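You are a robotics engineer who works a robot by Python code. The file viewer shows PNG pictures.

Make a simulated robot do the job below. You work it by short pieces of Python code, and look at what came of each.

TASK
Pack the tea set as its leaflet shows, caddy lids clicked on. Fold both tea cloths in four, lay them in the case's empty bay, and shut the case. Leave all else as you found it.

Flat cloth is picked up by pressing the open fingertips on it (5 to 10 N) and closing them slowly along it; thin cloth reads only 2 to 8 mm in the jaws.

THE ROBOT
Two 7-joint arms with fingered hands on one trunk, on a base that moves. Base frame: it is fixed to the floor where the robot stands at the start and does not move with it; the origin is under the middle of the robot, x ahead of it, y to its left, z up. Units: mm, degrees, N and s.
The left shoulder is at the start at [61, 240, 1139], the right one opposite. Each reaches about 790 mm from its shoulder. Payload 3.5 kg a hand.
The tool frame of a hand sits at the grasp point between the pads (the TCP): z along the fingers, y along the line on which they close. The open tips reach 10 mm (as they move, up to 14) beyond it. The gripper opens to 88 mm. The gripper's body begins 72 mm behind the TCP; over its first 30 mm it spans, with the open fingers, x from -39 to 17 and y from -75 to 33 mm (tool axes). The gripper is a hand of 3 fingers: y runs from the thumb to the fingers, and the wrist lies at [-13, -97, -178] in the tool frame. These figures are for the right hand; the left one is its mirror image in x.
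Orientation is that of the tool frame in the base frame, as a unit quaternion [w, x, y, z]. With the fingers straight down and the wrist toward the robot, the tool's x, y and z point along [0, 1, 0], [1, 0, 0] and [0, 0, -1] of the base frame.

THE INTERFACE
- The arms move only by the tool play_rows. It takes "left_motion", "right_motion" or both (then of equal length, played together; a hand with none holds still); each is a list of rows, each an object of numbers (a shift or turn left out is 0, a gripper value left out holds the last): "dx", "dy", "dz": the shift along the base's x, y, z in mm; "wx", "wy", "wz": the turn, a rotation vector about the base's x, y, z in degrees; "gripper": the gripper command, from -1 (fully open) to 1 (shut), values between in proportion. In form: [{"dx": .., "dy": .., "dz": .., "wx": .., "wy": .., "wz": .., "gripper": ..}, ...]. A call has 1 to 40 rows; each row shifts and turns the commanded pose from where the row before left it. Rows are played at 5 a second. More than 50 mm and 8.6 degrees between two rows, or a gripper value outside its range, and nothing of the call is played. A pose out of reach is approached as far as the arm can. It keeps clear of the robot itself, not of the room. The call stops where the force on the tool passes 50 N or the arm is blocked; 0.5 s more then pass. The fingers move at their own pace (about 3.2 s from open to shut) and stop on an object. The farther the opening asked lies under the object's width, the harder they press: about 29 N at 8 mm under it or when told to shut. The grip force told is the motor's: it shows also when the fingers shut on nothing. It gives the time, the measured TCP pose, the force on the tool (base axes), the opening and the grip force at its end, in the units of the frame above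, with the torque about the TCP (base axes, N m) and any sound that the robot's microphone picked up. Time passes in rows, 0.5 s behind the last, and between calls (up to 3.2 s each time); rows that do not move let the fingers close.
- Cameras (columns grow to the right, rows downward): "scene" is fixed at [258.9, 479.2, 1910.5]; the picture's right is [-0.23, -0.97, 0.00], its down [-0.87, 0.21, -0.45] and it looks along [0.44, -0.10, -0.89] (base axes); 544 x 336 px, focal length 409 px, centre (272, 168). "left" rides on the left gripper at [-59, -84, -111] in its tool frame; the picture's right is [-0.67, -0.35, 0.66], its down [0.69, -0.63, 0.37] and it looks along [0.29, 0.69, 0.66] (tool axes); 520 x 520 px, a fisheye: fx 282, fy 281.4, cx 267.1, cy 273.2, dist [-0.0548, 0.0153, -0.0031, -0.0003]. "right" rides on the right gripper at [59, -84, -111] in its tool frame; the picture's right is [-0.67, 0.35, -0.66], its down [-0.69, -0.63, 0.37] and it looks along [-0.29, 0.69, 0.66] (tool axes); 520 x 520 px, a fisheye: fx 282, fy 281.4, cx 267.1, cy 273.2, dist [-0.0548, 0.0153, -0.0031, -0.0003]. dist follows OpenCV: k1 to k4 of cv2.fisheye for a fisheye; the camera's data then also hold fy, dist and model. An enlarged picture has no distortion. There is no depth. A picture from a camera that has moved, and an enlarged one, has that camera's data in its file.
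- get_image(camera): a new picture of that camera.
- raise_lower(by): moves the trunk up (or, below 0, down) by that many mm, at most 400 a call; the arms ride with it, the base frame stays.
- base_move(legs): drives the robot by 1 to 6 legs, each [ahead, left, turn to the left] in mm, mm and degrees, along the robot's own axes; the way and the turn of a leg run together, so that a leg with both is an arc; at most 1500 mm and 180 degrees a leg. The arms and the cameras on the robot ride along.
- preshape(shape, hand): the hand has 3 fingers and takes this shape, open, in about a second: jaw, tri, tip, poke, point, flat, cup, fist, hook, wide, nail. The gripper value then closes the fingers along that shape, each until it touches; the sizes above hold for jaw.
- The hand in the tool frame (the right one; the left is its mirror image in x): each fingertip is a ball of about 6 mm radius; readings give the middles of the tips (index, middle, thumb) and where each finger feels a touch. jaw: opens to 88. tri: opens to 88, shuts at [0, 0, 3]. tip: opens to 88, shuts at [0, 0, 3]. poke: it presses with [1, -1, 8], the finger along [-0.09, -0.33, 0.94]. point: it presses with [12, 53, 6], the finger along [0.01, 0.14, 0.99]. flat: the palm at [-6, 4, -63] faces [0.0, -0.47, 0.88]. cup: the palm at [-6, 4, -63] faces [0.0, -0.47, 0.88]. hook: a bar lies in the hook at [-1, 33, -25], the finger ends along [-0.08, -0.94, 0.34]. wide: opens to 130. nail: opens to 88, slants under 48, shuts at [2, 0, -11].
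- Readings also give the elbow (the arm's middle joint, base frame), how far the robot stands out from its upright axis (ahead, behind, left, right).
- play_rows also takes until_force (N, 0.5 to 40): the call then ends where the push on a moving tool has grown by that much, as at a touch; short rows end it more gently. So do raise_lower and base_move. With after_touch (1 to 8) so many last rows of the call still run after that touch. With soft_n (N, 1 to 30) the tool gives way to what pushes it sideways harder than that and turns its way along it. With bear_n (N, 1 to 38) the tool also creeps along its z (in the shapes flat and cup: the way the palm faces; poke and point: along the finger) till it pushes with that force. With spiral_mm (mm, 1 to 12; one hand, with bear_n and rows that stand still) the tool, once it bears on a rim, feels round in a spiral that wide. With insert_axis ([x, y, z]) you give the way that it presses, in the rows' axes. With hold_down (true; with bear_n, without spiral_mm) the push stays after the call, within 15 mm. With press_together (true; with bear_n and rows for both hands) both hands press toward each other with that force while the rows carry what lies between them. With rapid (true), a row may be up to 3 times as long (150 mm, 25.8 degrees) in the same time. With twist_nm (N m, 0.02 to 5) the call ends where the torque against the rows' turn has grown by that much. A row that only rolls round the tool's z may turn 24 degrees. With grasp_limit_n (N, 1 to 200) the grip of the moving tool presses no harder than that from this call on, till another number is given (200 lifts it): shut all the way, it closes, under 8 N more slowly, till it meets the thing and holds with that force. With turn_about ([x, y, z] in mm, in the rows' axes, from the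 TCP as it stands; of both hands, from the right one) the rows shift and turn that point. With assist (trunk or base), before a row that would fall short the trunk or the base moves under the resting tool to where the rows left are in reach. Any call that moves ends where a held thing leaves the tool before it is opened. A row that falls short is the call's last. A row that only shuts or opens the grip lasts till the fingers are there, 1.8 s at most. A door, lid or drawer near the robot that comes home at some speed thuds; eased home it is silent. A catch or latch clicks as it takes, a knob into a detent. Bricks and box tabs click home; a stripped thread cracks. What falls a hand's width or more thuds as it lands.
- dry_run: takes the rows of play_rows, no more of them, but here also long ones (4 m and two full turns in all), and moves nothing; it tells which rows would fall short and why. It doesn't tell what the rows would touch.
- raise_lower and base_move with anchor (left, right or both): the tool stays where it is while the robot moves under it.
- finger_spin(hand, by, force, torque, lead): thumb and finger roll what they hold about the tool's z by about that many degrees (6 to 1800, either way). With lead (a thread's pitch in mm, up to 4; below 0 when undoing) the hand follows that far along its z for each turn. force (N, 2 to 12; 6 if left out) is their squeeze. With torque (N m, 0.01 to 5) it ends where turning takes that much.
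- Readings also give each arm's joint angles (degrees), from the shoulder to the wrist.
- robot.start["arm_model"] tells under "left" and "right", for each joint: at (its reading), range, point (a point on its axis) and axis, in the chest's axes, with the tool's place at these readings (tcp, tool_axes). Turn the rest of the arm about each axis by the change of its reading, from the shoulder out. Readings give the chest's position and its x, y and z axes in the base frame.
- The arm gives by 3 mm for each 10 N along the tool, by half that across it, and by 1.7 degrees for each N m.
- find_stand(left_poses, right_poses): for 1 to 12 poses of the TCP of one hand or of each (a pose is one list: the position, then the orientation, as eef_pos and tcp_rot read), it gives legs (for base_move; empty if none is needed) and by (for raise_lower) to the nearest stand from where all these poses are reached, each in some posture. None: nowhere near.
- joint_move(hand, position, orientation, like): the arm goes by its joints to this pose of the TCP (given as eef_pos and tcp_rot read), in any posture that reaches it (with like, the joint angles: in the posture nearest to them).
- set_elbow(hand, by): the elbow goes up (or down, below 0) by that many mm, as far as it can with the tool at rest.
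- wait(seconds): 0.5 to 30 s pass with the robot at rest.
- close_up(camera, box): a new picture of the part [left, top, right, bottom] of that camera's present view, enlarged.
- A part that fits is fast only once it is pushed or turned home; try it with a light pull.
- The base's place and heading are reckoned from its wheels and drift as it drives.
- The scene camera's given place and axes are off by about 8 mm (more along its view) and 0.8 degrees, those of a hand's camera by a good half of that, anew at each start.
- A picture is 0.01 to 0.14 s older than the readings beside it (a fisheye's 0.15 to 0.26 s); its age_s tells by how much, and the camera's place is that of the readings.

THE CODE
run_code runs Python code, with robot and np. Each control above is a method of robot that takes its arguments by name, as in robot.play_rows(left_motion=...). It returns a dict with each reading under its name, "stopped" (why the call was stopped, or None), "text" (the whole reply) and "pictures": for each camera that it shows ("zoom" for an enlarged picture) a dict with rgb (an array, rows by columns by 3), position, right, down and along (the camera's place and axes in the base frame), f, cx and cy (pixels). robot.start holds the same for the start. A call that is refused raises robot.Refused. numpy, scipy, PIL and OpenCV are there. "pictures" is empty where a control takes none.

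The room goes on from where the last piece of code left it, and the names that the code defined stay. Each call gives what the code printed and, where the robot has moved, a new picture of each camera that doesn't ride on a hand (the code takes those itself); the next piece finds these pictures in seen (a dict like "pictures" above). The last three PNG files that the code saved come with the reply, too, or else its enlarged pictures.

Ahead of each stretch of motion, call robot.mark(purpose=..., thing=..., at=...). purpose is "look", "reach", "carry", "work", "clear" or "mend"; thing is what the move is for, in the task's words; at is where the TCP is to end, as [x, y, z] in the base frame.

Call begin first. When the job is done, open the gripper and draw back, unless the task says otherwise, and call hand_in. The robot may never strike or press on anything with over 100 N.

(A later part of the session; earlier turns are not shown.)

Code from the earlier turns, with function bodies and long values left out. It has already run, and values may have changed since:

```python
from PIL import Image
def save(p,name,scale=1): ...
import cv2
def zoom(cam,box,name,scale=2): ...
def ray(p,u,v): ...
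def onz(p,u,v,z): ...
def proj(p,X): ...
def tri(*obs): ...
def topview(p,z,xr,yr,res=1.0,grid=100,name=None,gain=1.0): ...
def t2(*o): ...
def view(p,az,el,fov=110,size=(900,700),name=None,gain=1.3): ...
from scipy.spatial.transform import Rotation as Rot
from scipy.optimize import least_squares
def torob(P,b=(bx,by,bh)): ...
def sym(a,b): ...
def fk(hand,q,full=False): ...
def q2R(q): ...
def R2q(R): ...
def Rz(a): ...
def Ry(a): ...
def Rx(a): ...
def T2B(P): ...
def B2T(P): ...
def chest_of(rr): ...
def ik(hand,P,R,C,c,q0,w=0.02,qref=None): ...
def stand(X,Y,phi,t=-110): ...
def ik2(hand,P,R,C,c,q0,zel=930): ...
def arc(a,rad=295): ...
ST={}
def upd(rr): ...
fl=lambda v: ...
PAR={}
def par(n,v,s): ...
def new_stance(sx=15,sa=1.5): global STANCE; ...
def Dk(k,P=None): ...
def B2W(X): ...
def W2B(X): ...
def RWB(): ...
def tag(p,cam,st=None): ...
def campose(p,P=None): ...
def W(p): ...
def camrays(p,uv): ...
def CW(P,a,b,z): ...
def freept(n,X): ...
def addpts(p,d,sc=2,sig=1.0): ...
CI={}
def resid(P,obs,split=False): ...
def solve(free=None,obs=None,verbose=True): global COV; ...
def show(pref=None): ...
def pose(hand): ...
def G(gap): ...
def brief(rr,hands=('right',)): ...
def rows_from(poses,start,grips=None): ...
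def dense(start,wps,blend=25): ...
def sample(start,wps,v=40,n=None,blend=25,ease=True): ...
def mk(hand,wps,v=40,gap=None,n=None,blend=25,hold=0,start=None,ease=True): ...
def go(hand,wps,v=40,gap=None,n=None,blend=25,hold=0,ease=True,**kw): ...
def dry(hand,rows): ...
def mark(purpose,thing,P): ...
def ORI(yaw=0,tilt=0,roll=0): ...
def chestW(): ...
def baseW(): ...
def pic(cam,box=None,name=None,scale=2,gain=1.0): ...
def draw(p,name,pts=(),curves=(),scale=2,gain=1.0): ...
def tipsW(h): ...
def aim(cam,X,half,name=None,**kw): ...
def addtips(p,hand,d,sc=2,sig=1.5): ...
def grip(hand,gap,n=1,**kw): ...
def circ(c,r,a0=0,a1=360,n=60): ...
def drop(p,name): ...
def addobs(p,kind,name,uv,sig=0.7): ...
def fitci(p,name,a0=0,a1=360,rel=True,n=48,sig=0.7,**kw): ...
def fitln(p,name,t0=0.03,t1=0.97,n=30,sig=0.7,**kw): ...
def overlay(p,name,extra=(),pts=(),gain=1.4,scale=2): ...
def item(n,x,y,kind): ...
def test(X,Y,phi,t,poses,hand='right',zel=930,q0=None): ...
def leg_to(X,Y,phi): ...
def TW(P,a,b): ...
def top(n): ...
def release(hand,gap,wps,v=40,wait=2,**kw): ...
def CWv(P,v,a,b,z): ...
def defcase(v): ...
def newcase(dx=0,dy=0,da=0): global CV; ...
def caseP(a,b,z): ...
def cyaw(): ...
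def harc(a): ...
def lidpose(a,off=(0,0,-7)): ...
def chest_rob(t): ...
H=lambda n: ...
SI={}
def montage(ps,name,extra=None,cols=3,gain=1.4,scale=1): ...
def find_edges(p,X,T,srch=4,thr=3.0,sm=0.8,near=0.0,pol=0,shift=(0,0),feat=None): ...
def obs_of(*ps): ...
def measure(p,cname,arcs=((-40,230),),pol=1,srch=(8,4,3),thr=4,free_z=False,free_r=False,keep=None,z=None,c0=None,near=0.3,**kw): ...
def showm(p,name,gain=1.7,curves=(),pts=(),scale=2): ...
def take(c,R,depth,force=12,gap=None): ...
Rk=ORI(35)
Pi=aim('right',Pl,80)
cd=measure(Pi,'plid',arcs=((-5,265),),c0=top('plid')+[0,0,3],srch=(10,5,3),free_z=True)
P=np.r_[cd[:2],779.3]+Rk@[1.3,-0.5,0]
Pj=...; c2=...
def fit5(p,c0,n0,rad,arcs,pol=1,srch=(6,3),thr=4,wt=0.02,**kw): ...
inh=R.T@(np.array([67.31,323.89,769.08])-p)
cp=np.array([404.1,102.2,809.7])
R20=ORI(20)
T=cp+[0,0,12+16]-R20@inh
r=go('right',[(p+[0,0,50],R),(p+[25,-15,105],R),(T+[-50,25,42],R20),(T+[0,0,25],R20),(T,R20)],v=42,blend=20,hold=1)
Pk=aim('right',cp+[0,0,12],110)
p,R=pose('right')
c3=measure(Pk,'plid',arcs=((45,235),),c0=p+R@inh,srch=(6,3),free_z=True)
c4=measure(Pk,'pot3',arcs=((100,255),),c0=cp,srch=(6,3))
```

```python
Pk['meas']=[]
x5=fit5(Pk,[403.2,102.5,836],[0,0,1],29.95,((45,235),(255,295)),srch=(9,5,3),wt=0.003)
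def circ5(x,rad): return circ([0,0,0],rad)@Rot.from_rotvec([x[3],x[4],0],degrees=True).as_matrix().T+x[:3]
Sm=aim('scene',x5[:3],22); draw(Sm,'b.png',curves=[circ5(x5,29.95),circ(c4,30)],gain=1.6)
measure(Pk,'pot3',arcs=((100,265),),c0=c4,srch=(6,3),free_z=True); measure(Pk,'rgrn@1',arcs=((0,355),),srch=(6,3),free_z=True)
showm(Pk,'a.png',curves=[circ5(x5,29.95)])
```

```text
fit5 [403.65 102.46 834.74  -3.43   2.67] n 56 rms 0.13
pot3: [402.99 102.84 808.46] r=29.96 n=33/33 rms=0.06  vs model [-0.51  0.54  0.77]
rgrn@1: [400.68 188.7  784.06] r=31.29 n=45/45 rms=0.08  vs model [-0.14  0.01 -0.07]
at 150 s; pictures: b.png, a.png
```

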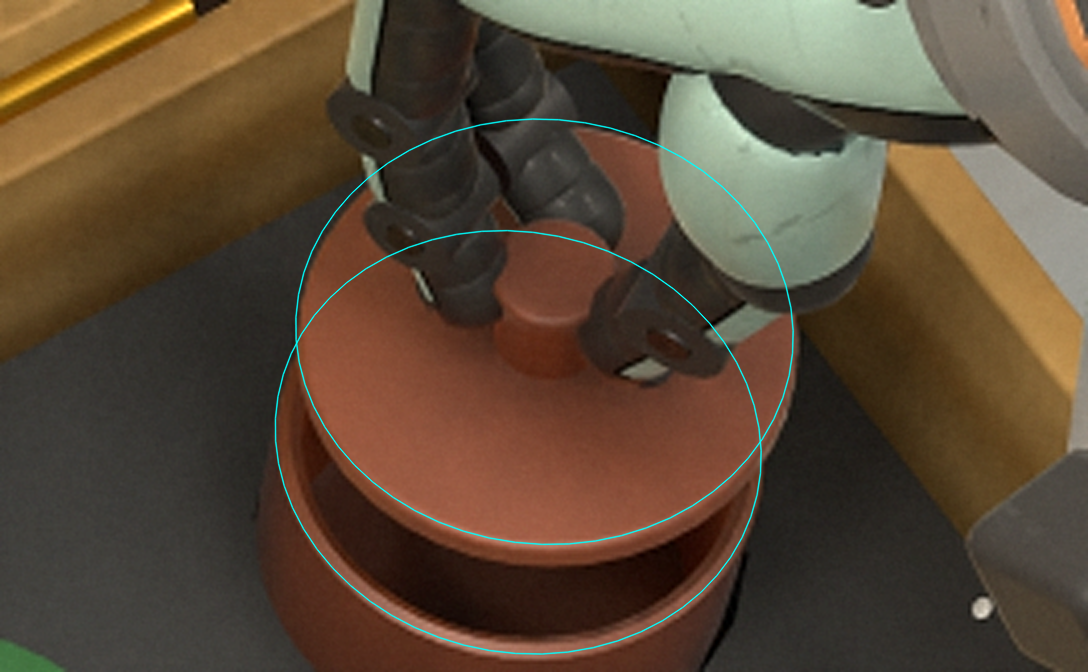

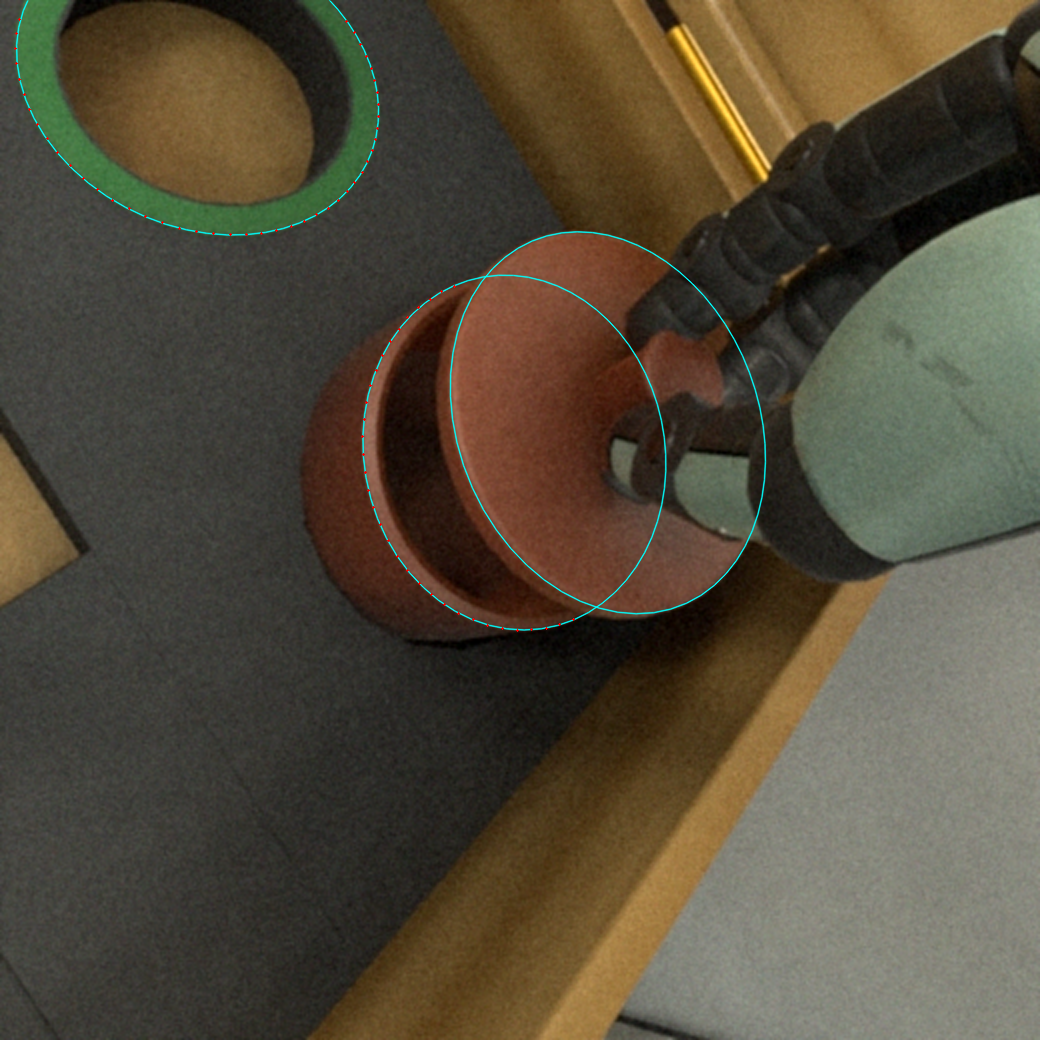

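```python
p,R=pose('right'); Q=Rot.from_rotvec([x5[3],x5[4],0],degrees=True).as_matrix(); Rn=Q.T@R; inh=R.T@(x5[:3]-p)
cp=np.array([403.1,102.7,808.6]); T=cp+[0,0,4]-Rn@inh; print(T)
mark('carry','pot lid (onto the pot)',T)
r=go('right',[(T+[0,0,12],Rn)],v=7)
r=go('right',[(T-[0,0,5],Rn)],v=3,until_force=5,ease=False)
Pm=aim('right',cp,90); p,R=pose('right'); x6=fit5(Pm,p+R@inh,[0,0,1],29.95,((45,235),(255,295)),srch=(9,5,3),wt=0.003); draw(Pm,'a.png',curves=[circ5(x6,29.95)],gain=1.8)
Sm=aim('scene',cp,22); draw(Sm,'b.png',gain=1.6)
```

```text
[400.87772603 102.06705519 825.45974109]
t=151.4 stop=None
 right: W[400.8 101.8 837.8] rot[ 2.4 -3.9 20.2] F[-0.7 -0.4 -1.9] gap 3.6 grip 10.1 elbow [  81.  -89. 1131.] q[8, 77, -26, 84, 66, -32, 41]
  > right_touch: [[4.0, 7.4, 3.8], [-4.8, 3.8, 3.8], [0.3, -5.7, 2.7]]
  > right joints allow a turn about the tool's z of: [140.0, 0.0]
t=153.2 stop=stopped in row 6 (right hand): the force on the tool changed by as much as was asked; the commanded pose now lies on the row's line, as far along as the tool got
 right: W[400.8 102.  825.4] rot[ 2.3 -3.7 20. ] F[ 0.4  0.1 -1.8] gap 3.6 grip 9.6 elbow [  80.  -86. 1121.] q[8, 75, -27, 82, 65, -32, 40]
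  > right_touch: [[3.8, 6.8, 3.8], [-4.7, 3.1, 3.5], [0.7, -4.8, 2.9]]
  > right joints allow a turn about the tool's z of: [140.0, 0.0]
  > stopped in row 6 (right hand): the force on the tool changed by as much as was asked; the commanded pose now lies on the row's line, as far along as the tool got
fit5 [402.66 103.52 812.95   3.65   2.69] n 56 rms 0.15
at 153 s; pictures: scene, a.png, b.png
```

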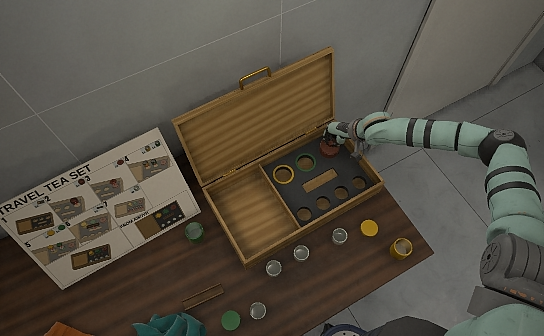

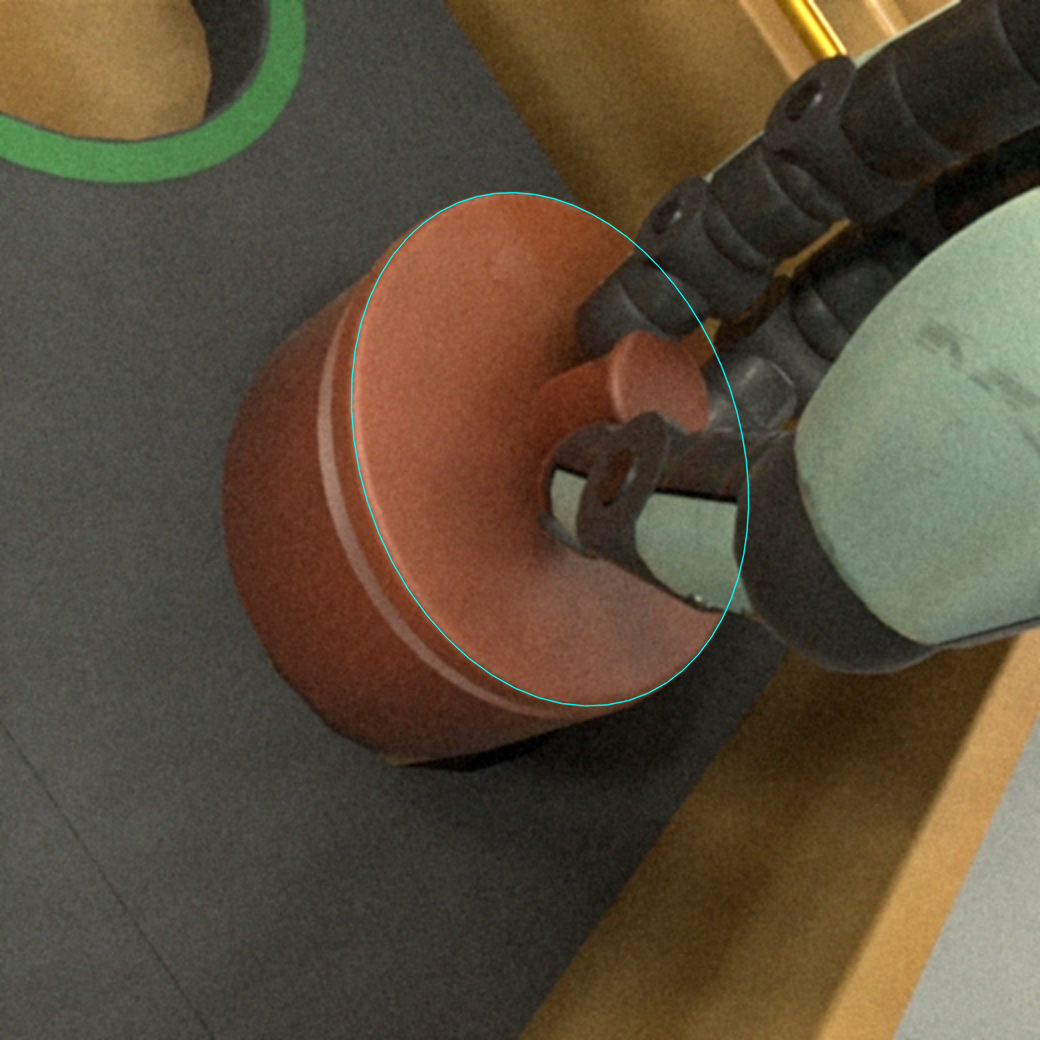

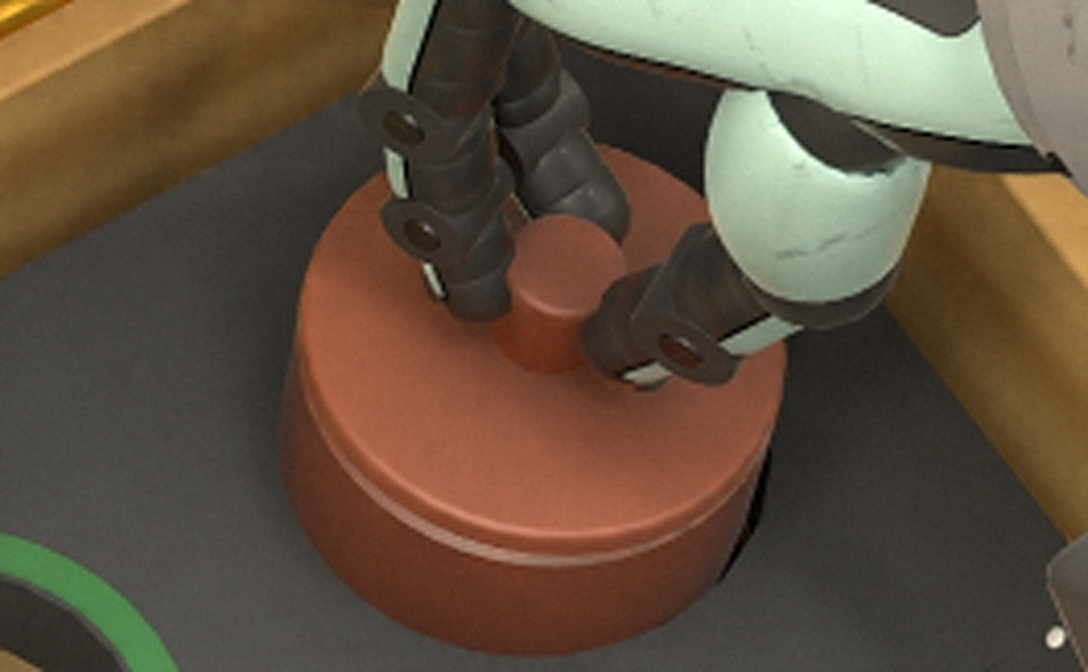

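```python
p,R=pose('right'); mark('clear','pot lid',p+[0,0,45])
r=release('right',30,[(p+[0,0,42],R20)],v=25,wait=2)
Pm=aim('right',cp,80); x6=fit5(Pm,cp+[0,0,4],[0,0,1],29.95,((20,260),),srch=(9,5,3),wt=0.003); draw(Pm,'a.png',curves=[circ5(x6,29.95)],gain=1.8)
Sm=aim('scene',cp,22); draw(Sm,'b.png',gain=1.6)
```

```text
t=155.9 stop=None
 right: W[400.4 102.9 867.5] rot[-0.1  0.2 20. ] F[-0.7 -1.  -1.1] gap 29.2 grip 0.0 elbow [  90.  -89. 1155.] q[11, 82, -27, 87, 72, -41, 43]
  > right joints allow a turn about the tool's z of: [140.0, 0.0]
fit5 [402.02 103.58 812.58  -0.88   2.03] n 59 rms 0.18
at 156 s; pictures: scene, a.png, b.png
```

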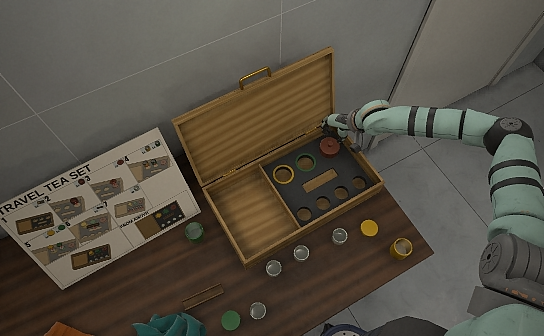

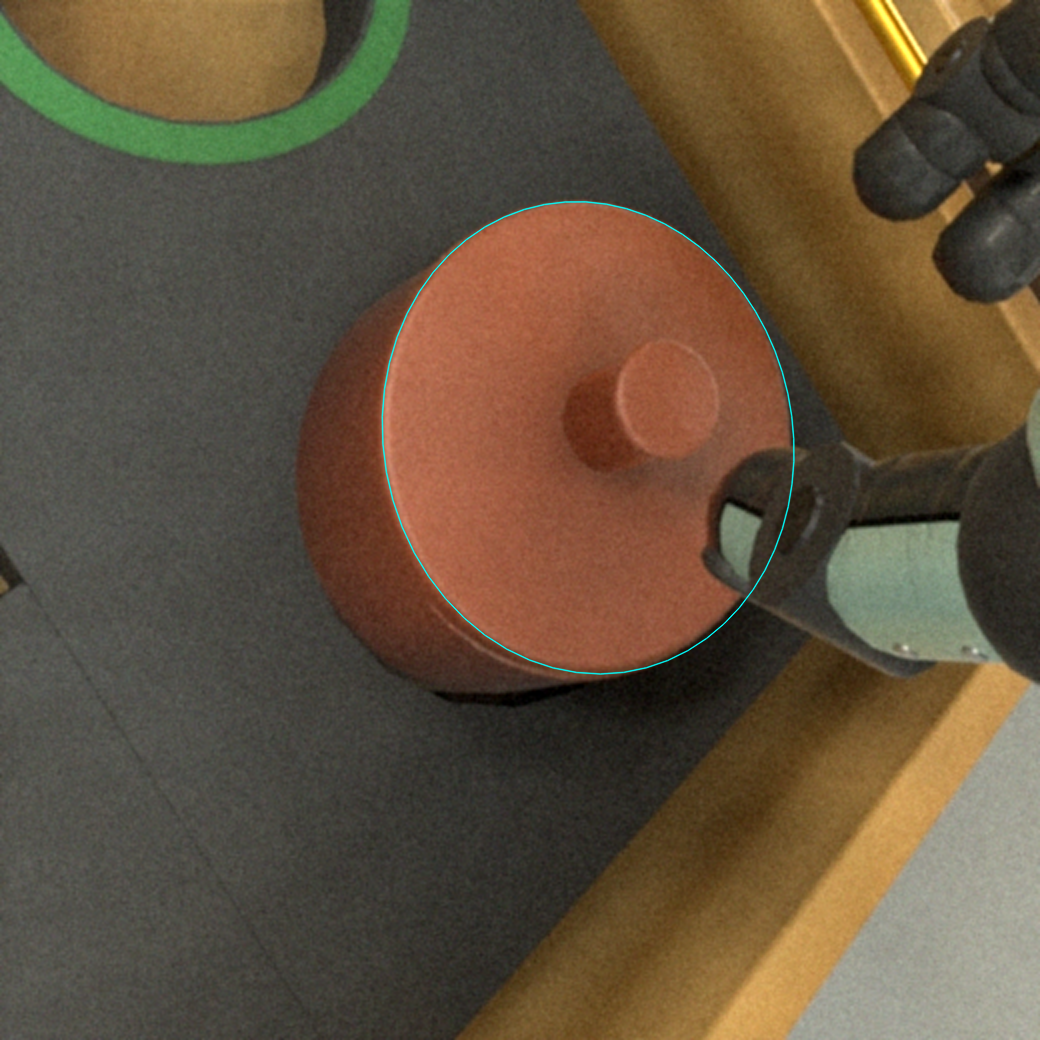

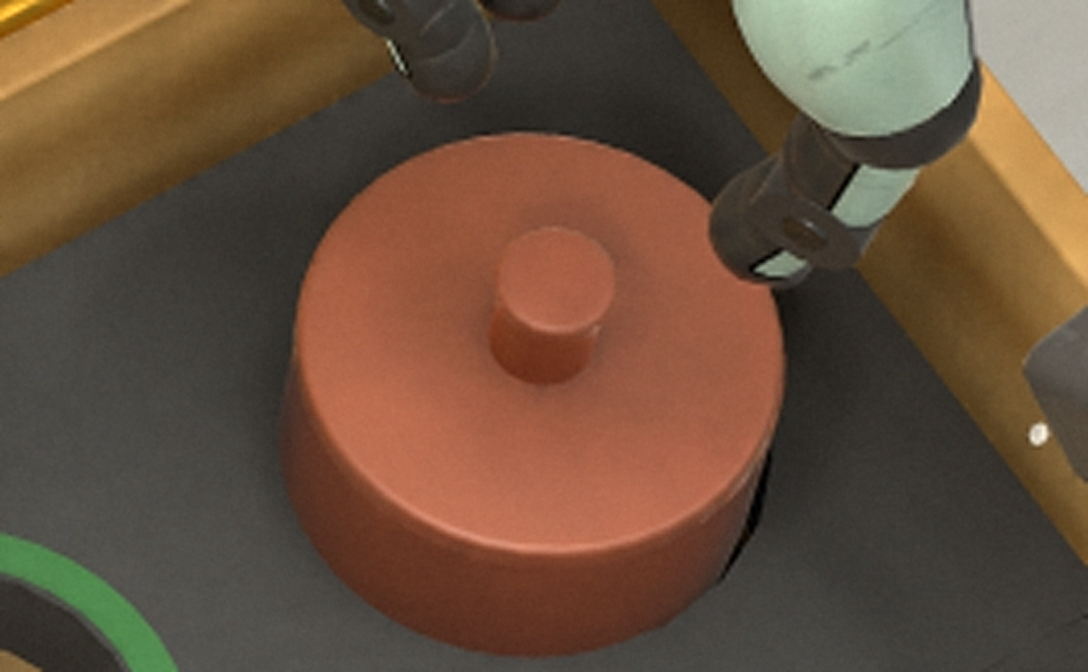

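```python
Py=top('ycad'); Rc_=ORI(35); p,R=pose('right'); print(Py)
wps=[(p+[-40,0,12],R),([190,98,872],Rc_),(Py+[20,0,48],Rc_),(Py+[0,0,30],Rc_)]
rows=mk('right',wps,v=42,blend=20,gap=66,hold=1); d=robot.dry_run(right_motion=rows); print(d['text'])
if d['text'].startswith('every row'):
    mark('reach','yellow caddy',Py-[0,0,12])
    brief(robot.play_rows(right_motion=rows))
    Pa=aim('right',Py,85); c=measure(Pa,'ycad',arcs=((-35,230),),srch=(14,6,3),keep=True); c=measure(Pa,'ycad',c0=c,arcs=((-35,230),),free_z=True); showm(Pa,'a.png')
```

```text
[ 40.66258633  99.45328477 806.24611324]
every row is in reach
right fingertips at the last pose, as now bent (base frame): [[479.0, 48.0, 833.0], [490.0, 38.0, 833.0], [454.0, 13.0, 833.0]]
t=159.2 stop=None
 right: W[ 41.   98.4 836.5] rot[-0.   0.1 34.9] F[-0.2 -0.3 -1. ] gap 66.8 grip 0.1 elbow [-141. -184. 1169.] q[-60, 62, -1, 142, 10, -40, 66]
  > right joints allow a turn about the tool's z of: [0.0, -240.0]
ycad: [ 45.58 101.59 806.25] r=24.40 n=38/46 rms=0.30  vs model [4.92 2.13 0.  ]
ycad: [ 42.8  100.72 810.04] r=24.40 n=53/53 rms=0.06  vs model [2.14 1.27 3.79]
at 159 s; pictures: scene, a.png
```

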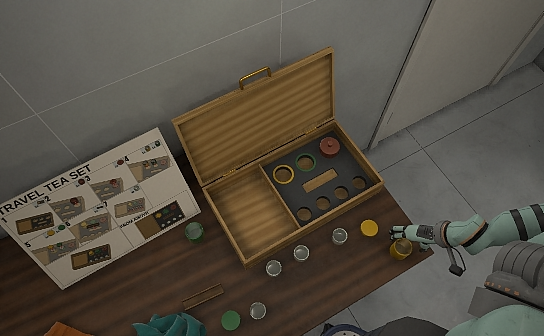

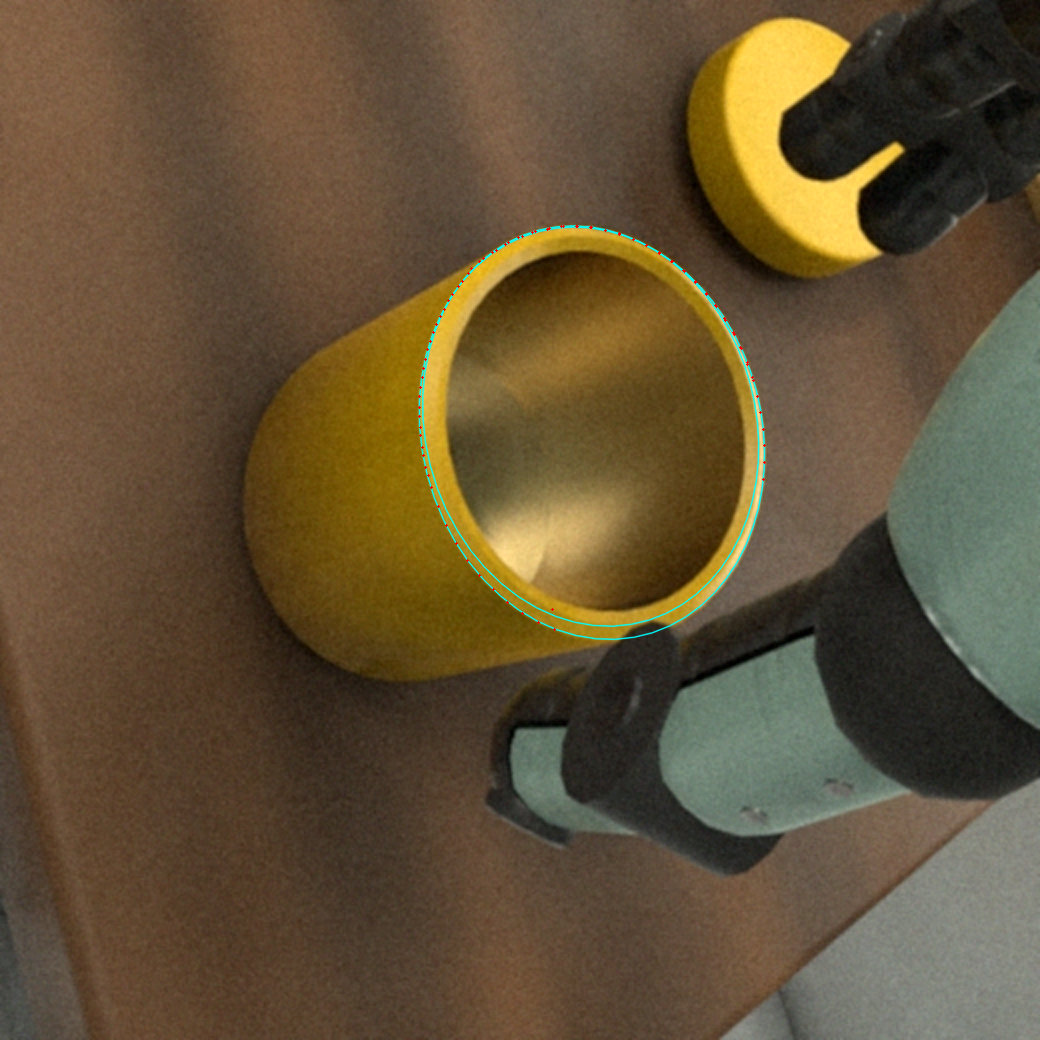

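```python
PAR['cadR']=24.7; Pa['meas']=[]; c=measure(Pa,'ycad',c0=c,arcs=((-35,230),),free_z=True,keep=True)
P=c+Rc_@[1,0.5,0]
r=go('right',[(np.r_[P[:2],c[2]+12],Rc_),(P-[0,0,11],Rc_)],v=15,blend=5,until_force=7)
Pb=aim('right',c,90); cb=measure(Pb,'ycad',c0=c,arcs=((-5,215),),free_z=True,keep=True)
if not r['stopped']:
    grip('right',0,n=2,grasp_limit_n=14)
    Pb2=aim('right',c,90); c2=measure(Pb2,'ycad',c0=cb,arcs=((5,205),),free_z=True); showm(Pb2,'a.png')
    p,R=pose('right'); inh=R.T@(c2-p); zg=p[2]; print('in hand',inh)
    Hy=H('yel'); Ry_=ORI(25); T=np.r_[(Hy-Ry_@inh)[:2],zg+27+22]
    wps=[(p+[0,0,25],R),(p+[30,5,55],R),([160,130,890],Ry_),(T+[-50,-20,45],Ry_),(T+[0,0,30],Ry_),(T,Ry_)]
    rows=mk('right',wps,v=40,blend=15,hold=1); dry('right',rows)
```

```text
ycad: [ 44.05 100.75 808.34] r=24.70 n=53/53 rms=0.05  vs model [3.38 1.29 2.09]
t=161.2 stop=None
 right: W[ 44.2 102.7 797.3] rot[ 0.   0.  34.9] F[-0.1 -0.3 -1. ] gap 66.8 grip 0.1 elbow [-144. -175. 1132.] q[-53, 58, -8, 136, 7, -39, 63]
  > right joints allow a turn about the tool's z of: [80.0, -260.0]
ycad: [ 43.87 100.87 806.53] r=24.70 n=44/44 rms=0.07  vs model [3.21 1.42 0.28]
t=163.2 stop=None
 right: W[ 44.2 102.8 797.5] rot[ 0.   0.  34.9] F[ 0.1 -0.2 -0.9] gap 39.2 grip 13.8 elbow [-143. -175. 1132.] q[-53, 58, -8, 136, 7, -39, 63]
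  > left_mean force: [0.44, 0.43, -0.55]
  > right_mean force: [-0.01, -0.2, -0.91]
  > right_touch: [[4.9, 22.3, 2.9], [-7.6, 19.7, 4.3], [0.0, -26.8, 2.4]]
  > right joints allow a turn about the tool's z of: [80.0, -260.0]
ycad: [ 45.94 102.16 808.16] r=24.70 n=40/40 rms=0.09  vs model [5.28 2.71 1.91]
in hand [ -1.48393027   1.09064637 -10.65908257]
every row is in reach
right fingertips at the last pose, as now bent (base frame): [[793.0, 295.0, 843.0], [800.0, 282.0, 842.0], [753.0, 257.0, 843.0]]
at 163 s; pictures: scene, a.png
```

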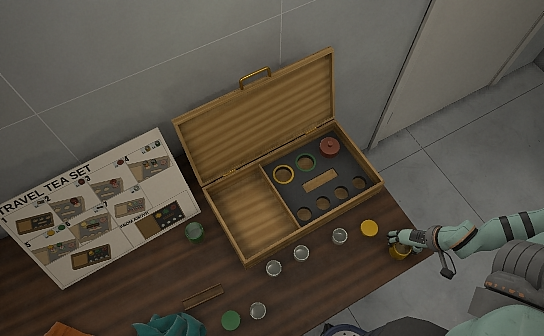

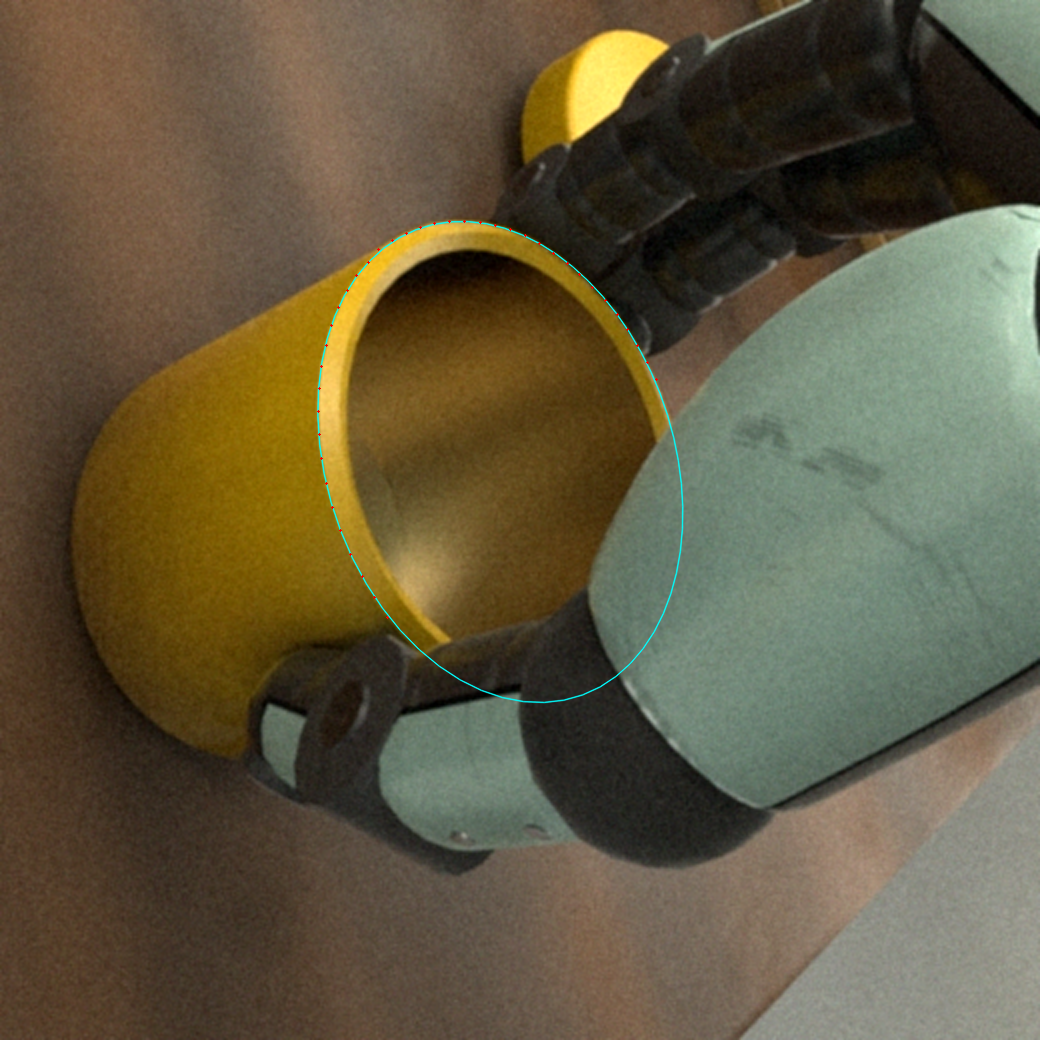

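```python
def fitcyl(p,c0,rad,Hh,arc_t,arc_b,rb=None,srch=(8,4,3),tilt0=(0,0),free_h=False,fix_tilt=False,polb=0,featb=None,thrb=3,wt=0.01):
    o=campose(p)[0]; c=np.array(c0,float); az=np.degrees(np.arctan2(c[1]-o[1],c[0]-o[0])); x=np.r_[c,tilt0,Hh]; rb=rad if rb is None else rb
    Q=lambda x:Rot.from_rotvec([x[3],x[4],0],degrees=True).as_matrix(); w=W(p)
    for s in srch:
        ds=[];uvs=[]
        for k,(arcs,rr) in enumerate(((arc_t,rad),(arc_b,rb))):
            U=np.vstack([circ([0,0,0],rr,az+a0,az+a1,max(6,int((a1-a0)/4))) for a0,a1 in arcs]); X=(U-[0,0,k*x[5]])@Q(x).T+x[:3]; T=np.cross([0,0,1],U)@Q(x).T/rr
            uv,_=find_edges(p,X,T,srch=s,pol=1 if k==0 else polb,thr=4 if k==0 else thrb,near=0.3,feat=None if k==0 else featb,sm=0.8 if k==0 else 1.2); uvs.append(uv); ds.append(np.array([ray(w,u,v)[1] for u,v in uv]).reshape(-1,3))
        def f(x):
            n=Q(x)[:,2]; e=[]
            for k,rr in enumerate((rad,rb)):
                cc=x[:3]-k*x[5]*n; d=ds[k]; Y=o+d*(((cc-o)@n)/(d@n))[:,None]; e.append(np.linalg.norm(Y-cc,axis=1)-rr)
            return np.r_[e[0],e[1],(100 if fix_tilt else wt)*(x[3:5]-tilt0),(0.01 if free_h else 100)*(x[5]-Hh)]
        s_=least_squares(f,x,loss='cauchy',f_scale=0.2); x=s_.x
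    bot=x[:3]-x[5]*Q(x)[:,2]
    print('cyl top',x[:3].round(2).tolist(),'tilt',x[3:5].round(2).tolist(),'H',x[5].round(2),'bottom',bot.round(2).tolist(),'n',[len(u) for u in uvs],'med',np.median(np.abs(s_.fun)).round(2))
    p['cyl']=([circ5(x,rad),circ5(np.r_[bot,x[3:5]],rb)],np.vstack(uvs)); return x
def showc(p,name,gain=1.7,scale=2):
    p.setdefault('meas',[]); showm(p,name,gain,curves=p['cyl'][0],scale=scale); im=np.array(Image.open(name))
    for u,v in p['cyl'][1]: cv2.circle(im,(int(round((u+.5)*scale-.5)),int(round((v+.5)*scale-.5))),1,(255,0,0),-1)
    Image.fromarray(im).save(name)
xr=fitcyl(Pb,cb,24.7,49,((-5,215),),((115,215),),free_h=True,fix_tilt=True,polb=1); HCAD=xr[5]
x1=fitcyl(Pb2,c2,24.7,HCAD,((5,205),),((115,215),),polb=1)
mark('carry','yellow caddy (into the yellow-ringed hole)',T-[0,0,44])
r=brief(robot.play_rows(right_motion=rows))
p,R=pose('right'); Pc=aim('right',Hy+[0,0,40],105)
x2=fitcyl(Pc,p+R@inh,24.7,HCAD,((5,205),),((115,215),),polb=1)
ch=measure(Pc,'ryel@1',arcs=((70,290),),srch=(6,3),free_z=True); showc(Pc,'a.png'); print(p)
```

```text
cyl top [43.83, 100.87, 806.57] tilt [0.0, 0.0] H 49.35 bottom [43.83, 100.87, 757.23] n [55, 25] med 0.05
cyl top [45.4, 102.05, 808.78] tilt [-0.25, 0.29] H 49.35 bottom [45.15, 101.83, 759.44] n [50, 25] med 0.04
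t=166.9 stop=None
 right: W[396.6 268.8 845.7] rot[ 0.   0.  25.1] F[-0.3  0.3 -1.3] gap 39.2 grip 13.8 elbow [ 123.    4. 1068.] q[28, 59, -29, 85, 58, -61, 53]
  > right_touch: [[4.9, 21.3, 2.8], [-8.3, 20.1, 3.6], [0.6, -26.7, 2.4]]
  > right joints allow a turn about the tool's z of: [120.0, -80.0]
cyl top [396.76, 267.96, 856.82] tilt [0.45, 0.28] H 49.35 bottom [396.51, 268.35, 807.48] n [49, 23] med 0.06
ryel@1: [397.81 267.68 785.46] r=31.29 n=43/44 rms=0.10  vs model [-0.9  -0.96  1.33]
[396.57168641 268.79302142 845.7       ]
at 167 s; pictures: scene, a.png
```

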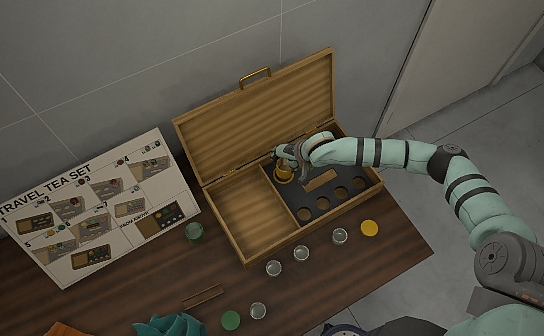

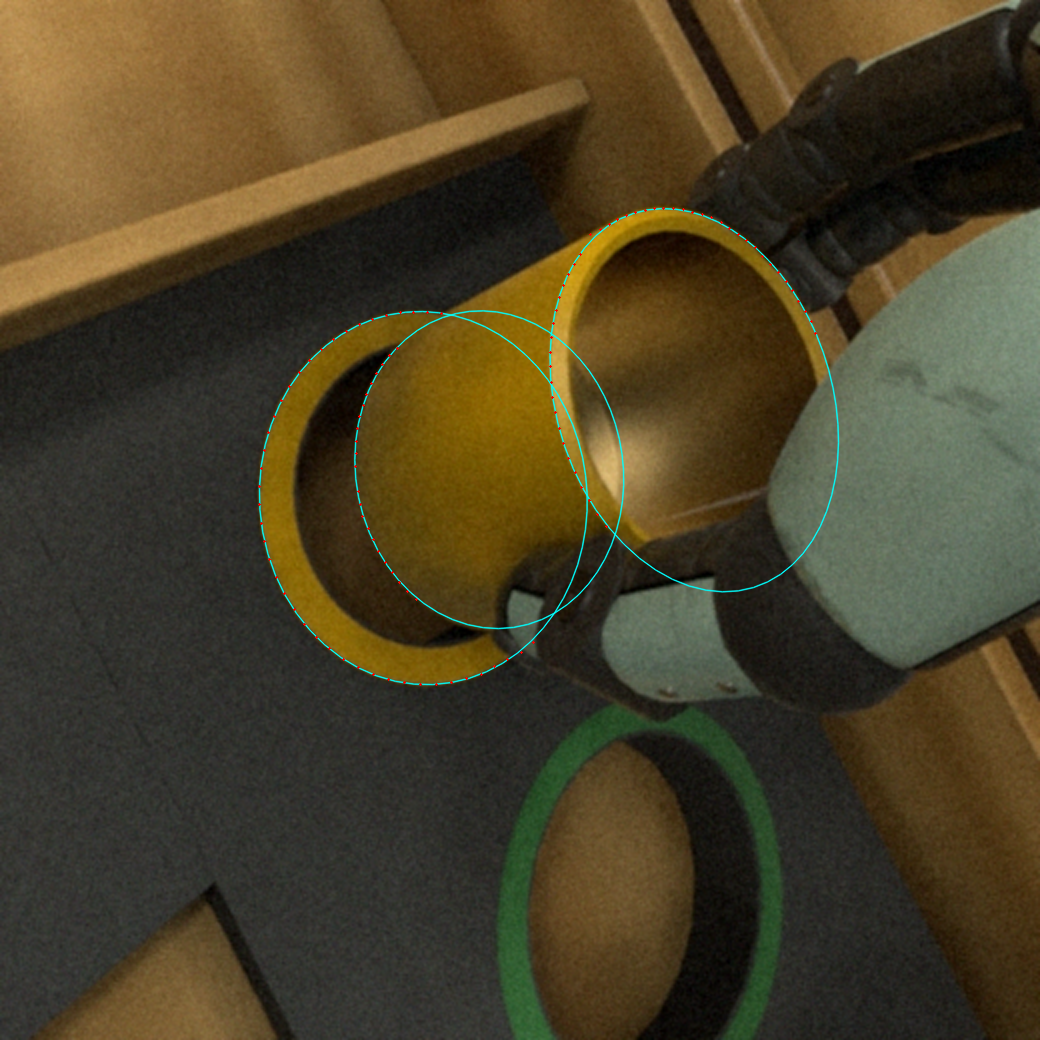

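```python
def insert(bot,hole,Rn=None,depth=22,f=6):
    p,R=pose('right'); Rn=R if Rn is None else Rn; ib=R.T@(bot-p); T=np.array(hole)-Rn@ib
    r=go('right',[(T+[0,0,4],Rn)],v=8); print('err',(T+[0,0,4]-pose('right')[0]).round(2))
    r=go('right',[(T-[0,0,depth+5],Rn)],v=4,until_force=f,ease=False)
    d=T[2]-pose('right')[0][2]; print('depth',round(d,1)); return d
bot=np.array([396.51,268.35,807.48])
d=insert(bot,[398.1,267.6,785.0])
```

```text
t=168.0 stop=None
 right: W[398.3 268.  827.5] rot[ 0.1  0.  25.2] F[-1.  -0.2 -0.4] gap 39.2 grip 14.3 elbow [ 120.    9. 1060.] q[28, 57, -30, 82, 56, -58, 51]
  > right_touch: [[4.6, 20.6, 2.6], [-8.2, 20.1, 2.4], [-1.1, -25.9, 3.2]]
  > right joints allow a turn about the tool's z of: [120.0, -80.0]
err [-0.17  0.07 -0.28]
t=170.4 stop=stopped in row 8 (right hand): the force on the tool changed by as much as was asked; the commanded pose now lies on the row's line, as far along as the tool got
 right: W[399.4 268.3 802.6] rot[ 0.   0.  25.1] F[ 3.  -0.4  0.8] gap 39.4 grip 14.2 elbow [ 117.   18. 1049.] q[28, 54, -31, 78, 54, -55, 49]
  > right_touch: [[4.6, 21.7, 2.8], [-8.2, 19.7, 2.9], [0.2, -26.8, 2.0]]
  > right joints allow a turn about the tool's z of: [110.0, -70.0]
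  > stopped in row 8 (right hand): the force on the tool changed by as much as was asked; the commanded pose now lies on the row's line, as far along as the tool got
depth 20.6
at 170 s; pictures: scene
```

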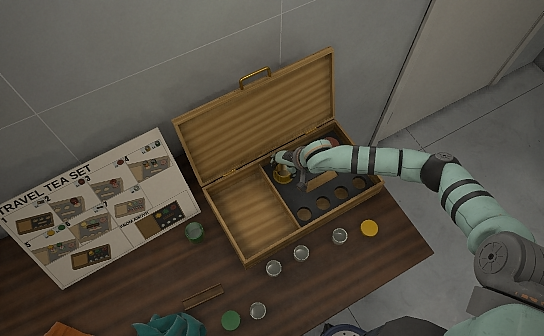

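```python
p,R=pose('right'); mark('clear','yellow caddy',p+[0,0,45])
r=release('right',57,[(p+[0,0,45],R)],v=25,wait=1)
item('ycad3',399,268,'cad'); CI['ycad3']=lambda P:(np.array([P['ycad3x'],P['ycad3y'],P['zt']+P['fl']+P['cadH']]),P['cadR'])
Ph=aim('right',top('ycad3'),85); cy3=measure(Ph,'ycad3',arcs=((-25,220),),free_z=True,keep=True); measure(Ph,'ryel@1',arcs=((115,245),),keep=True); showm(Ph,'a.png')
Pg=top('gcad2'); Rg=ORI(42); p,R=pose('right')
mark('reach','green caddy',Pg-[0,0,12])
r=go('right',[(p+[-5,5,40],R),([345,500,955],Rg)],v=42,gap=66)
r=brief(robot.raise_lower(by=-60))
r=go('right',[(Pg+[-3,-15,80],Rg),(Pg+[0,0,32],Rg)],v=35,hold=1)
Pa=aim('right',Pg,85); c=measure(Pa,'gcad2',arcs=((-35,230),),srch=(14,6,3),free_z=True,keep=True); showm(Pa,'b.png')
```

```text
t=172.6 stop=None
 right: W[397.6 268.5 846.9] rot[ 0.1  0.1 25.1] F[-0.6  0.2 -1. ] gap 58.4 grip 0.1 elbow [ 123.    4. 1068.] q[28, 58, -29, 84, 58, -61, 52]
  > right joints allow a turn about the tool's z of: [120.0, -80.0]
ycad3: [386.63 267.04 835.44] r=24.70 n=17/18 rms=0.31  vs model [-12.37  -0.96  23.4 ]
ryel@1: [399.88 268.15 784.13] r=31.29 n=26/26 rms=0.23  vs model [ 1.16 -0.48  0.  ]
t=174.7 stop=None
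 right: W[344.9 500.2 955.5] rot[-0.3 -0.2 41.8] F[-0.3 -1.7 -1.1] gap 67.0 grip 0.1 elbow [ 165.  163. 1092.] q[56, 39, -37, 78, 65, -82, 55]
  > right joints allow a turn about the tool's z of: [90.0, -70.0]
t=176.0 stop=None
 right: W[345.7 500.1 896.7] rot[ 0.1 -0.1 41.7] F[-0.3 -0.5 -2.1] gap 67.0 grip 0.1 elbow [ 174.  165. 1011.] q[55, 40, -31, 85, 64, -88, 57]
t=177.6 stop=None
 right: W[362.3 578.4 836. ] rot[-0.2 -0.1 42.3] F[-1.5 -0.1 -1.5] gap 67.0 grip 0.1 elbow [ 155.  251. 1015.] q[64, 25, -37, 56, 54, -70, 46]
  > right joints allow a turn about the tool's z of: [60.0, -40.0]
gcad2: [362.86 577.66 807.41] r=24.70 n=40/44 rms=0.10  vs model [ 0.42 -0.3   1.17]
at 178 s; pictures: scene, a.png, b.png
```

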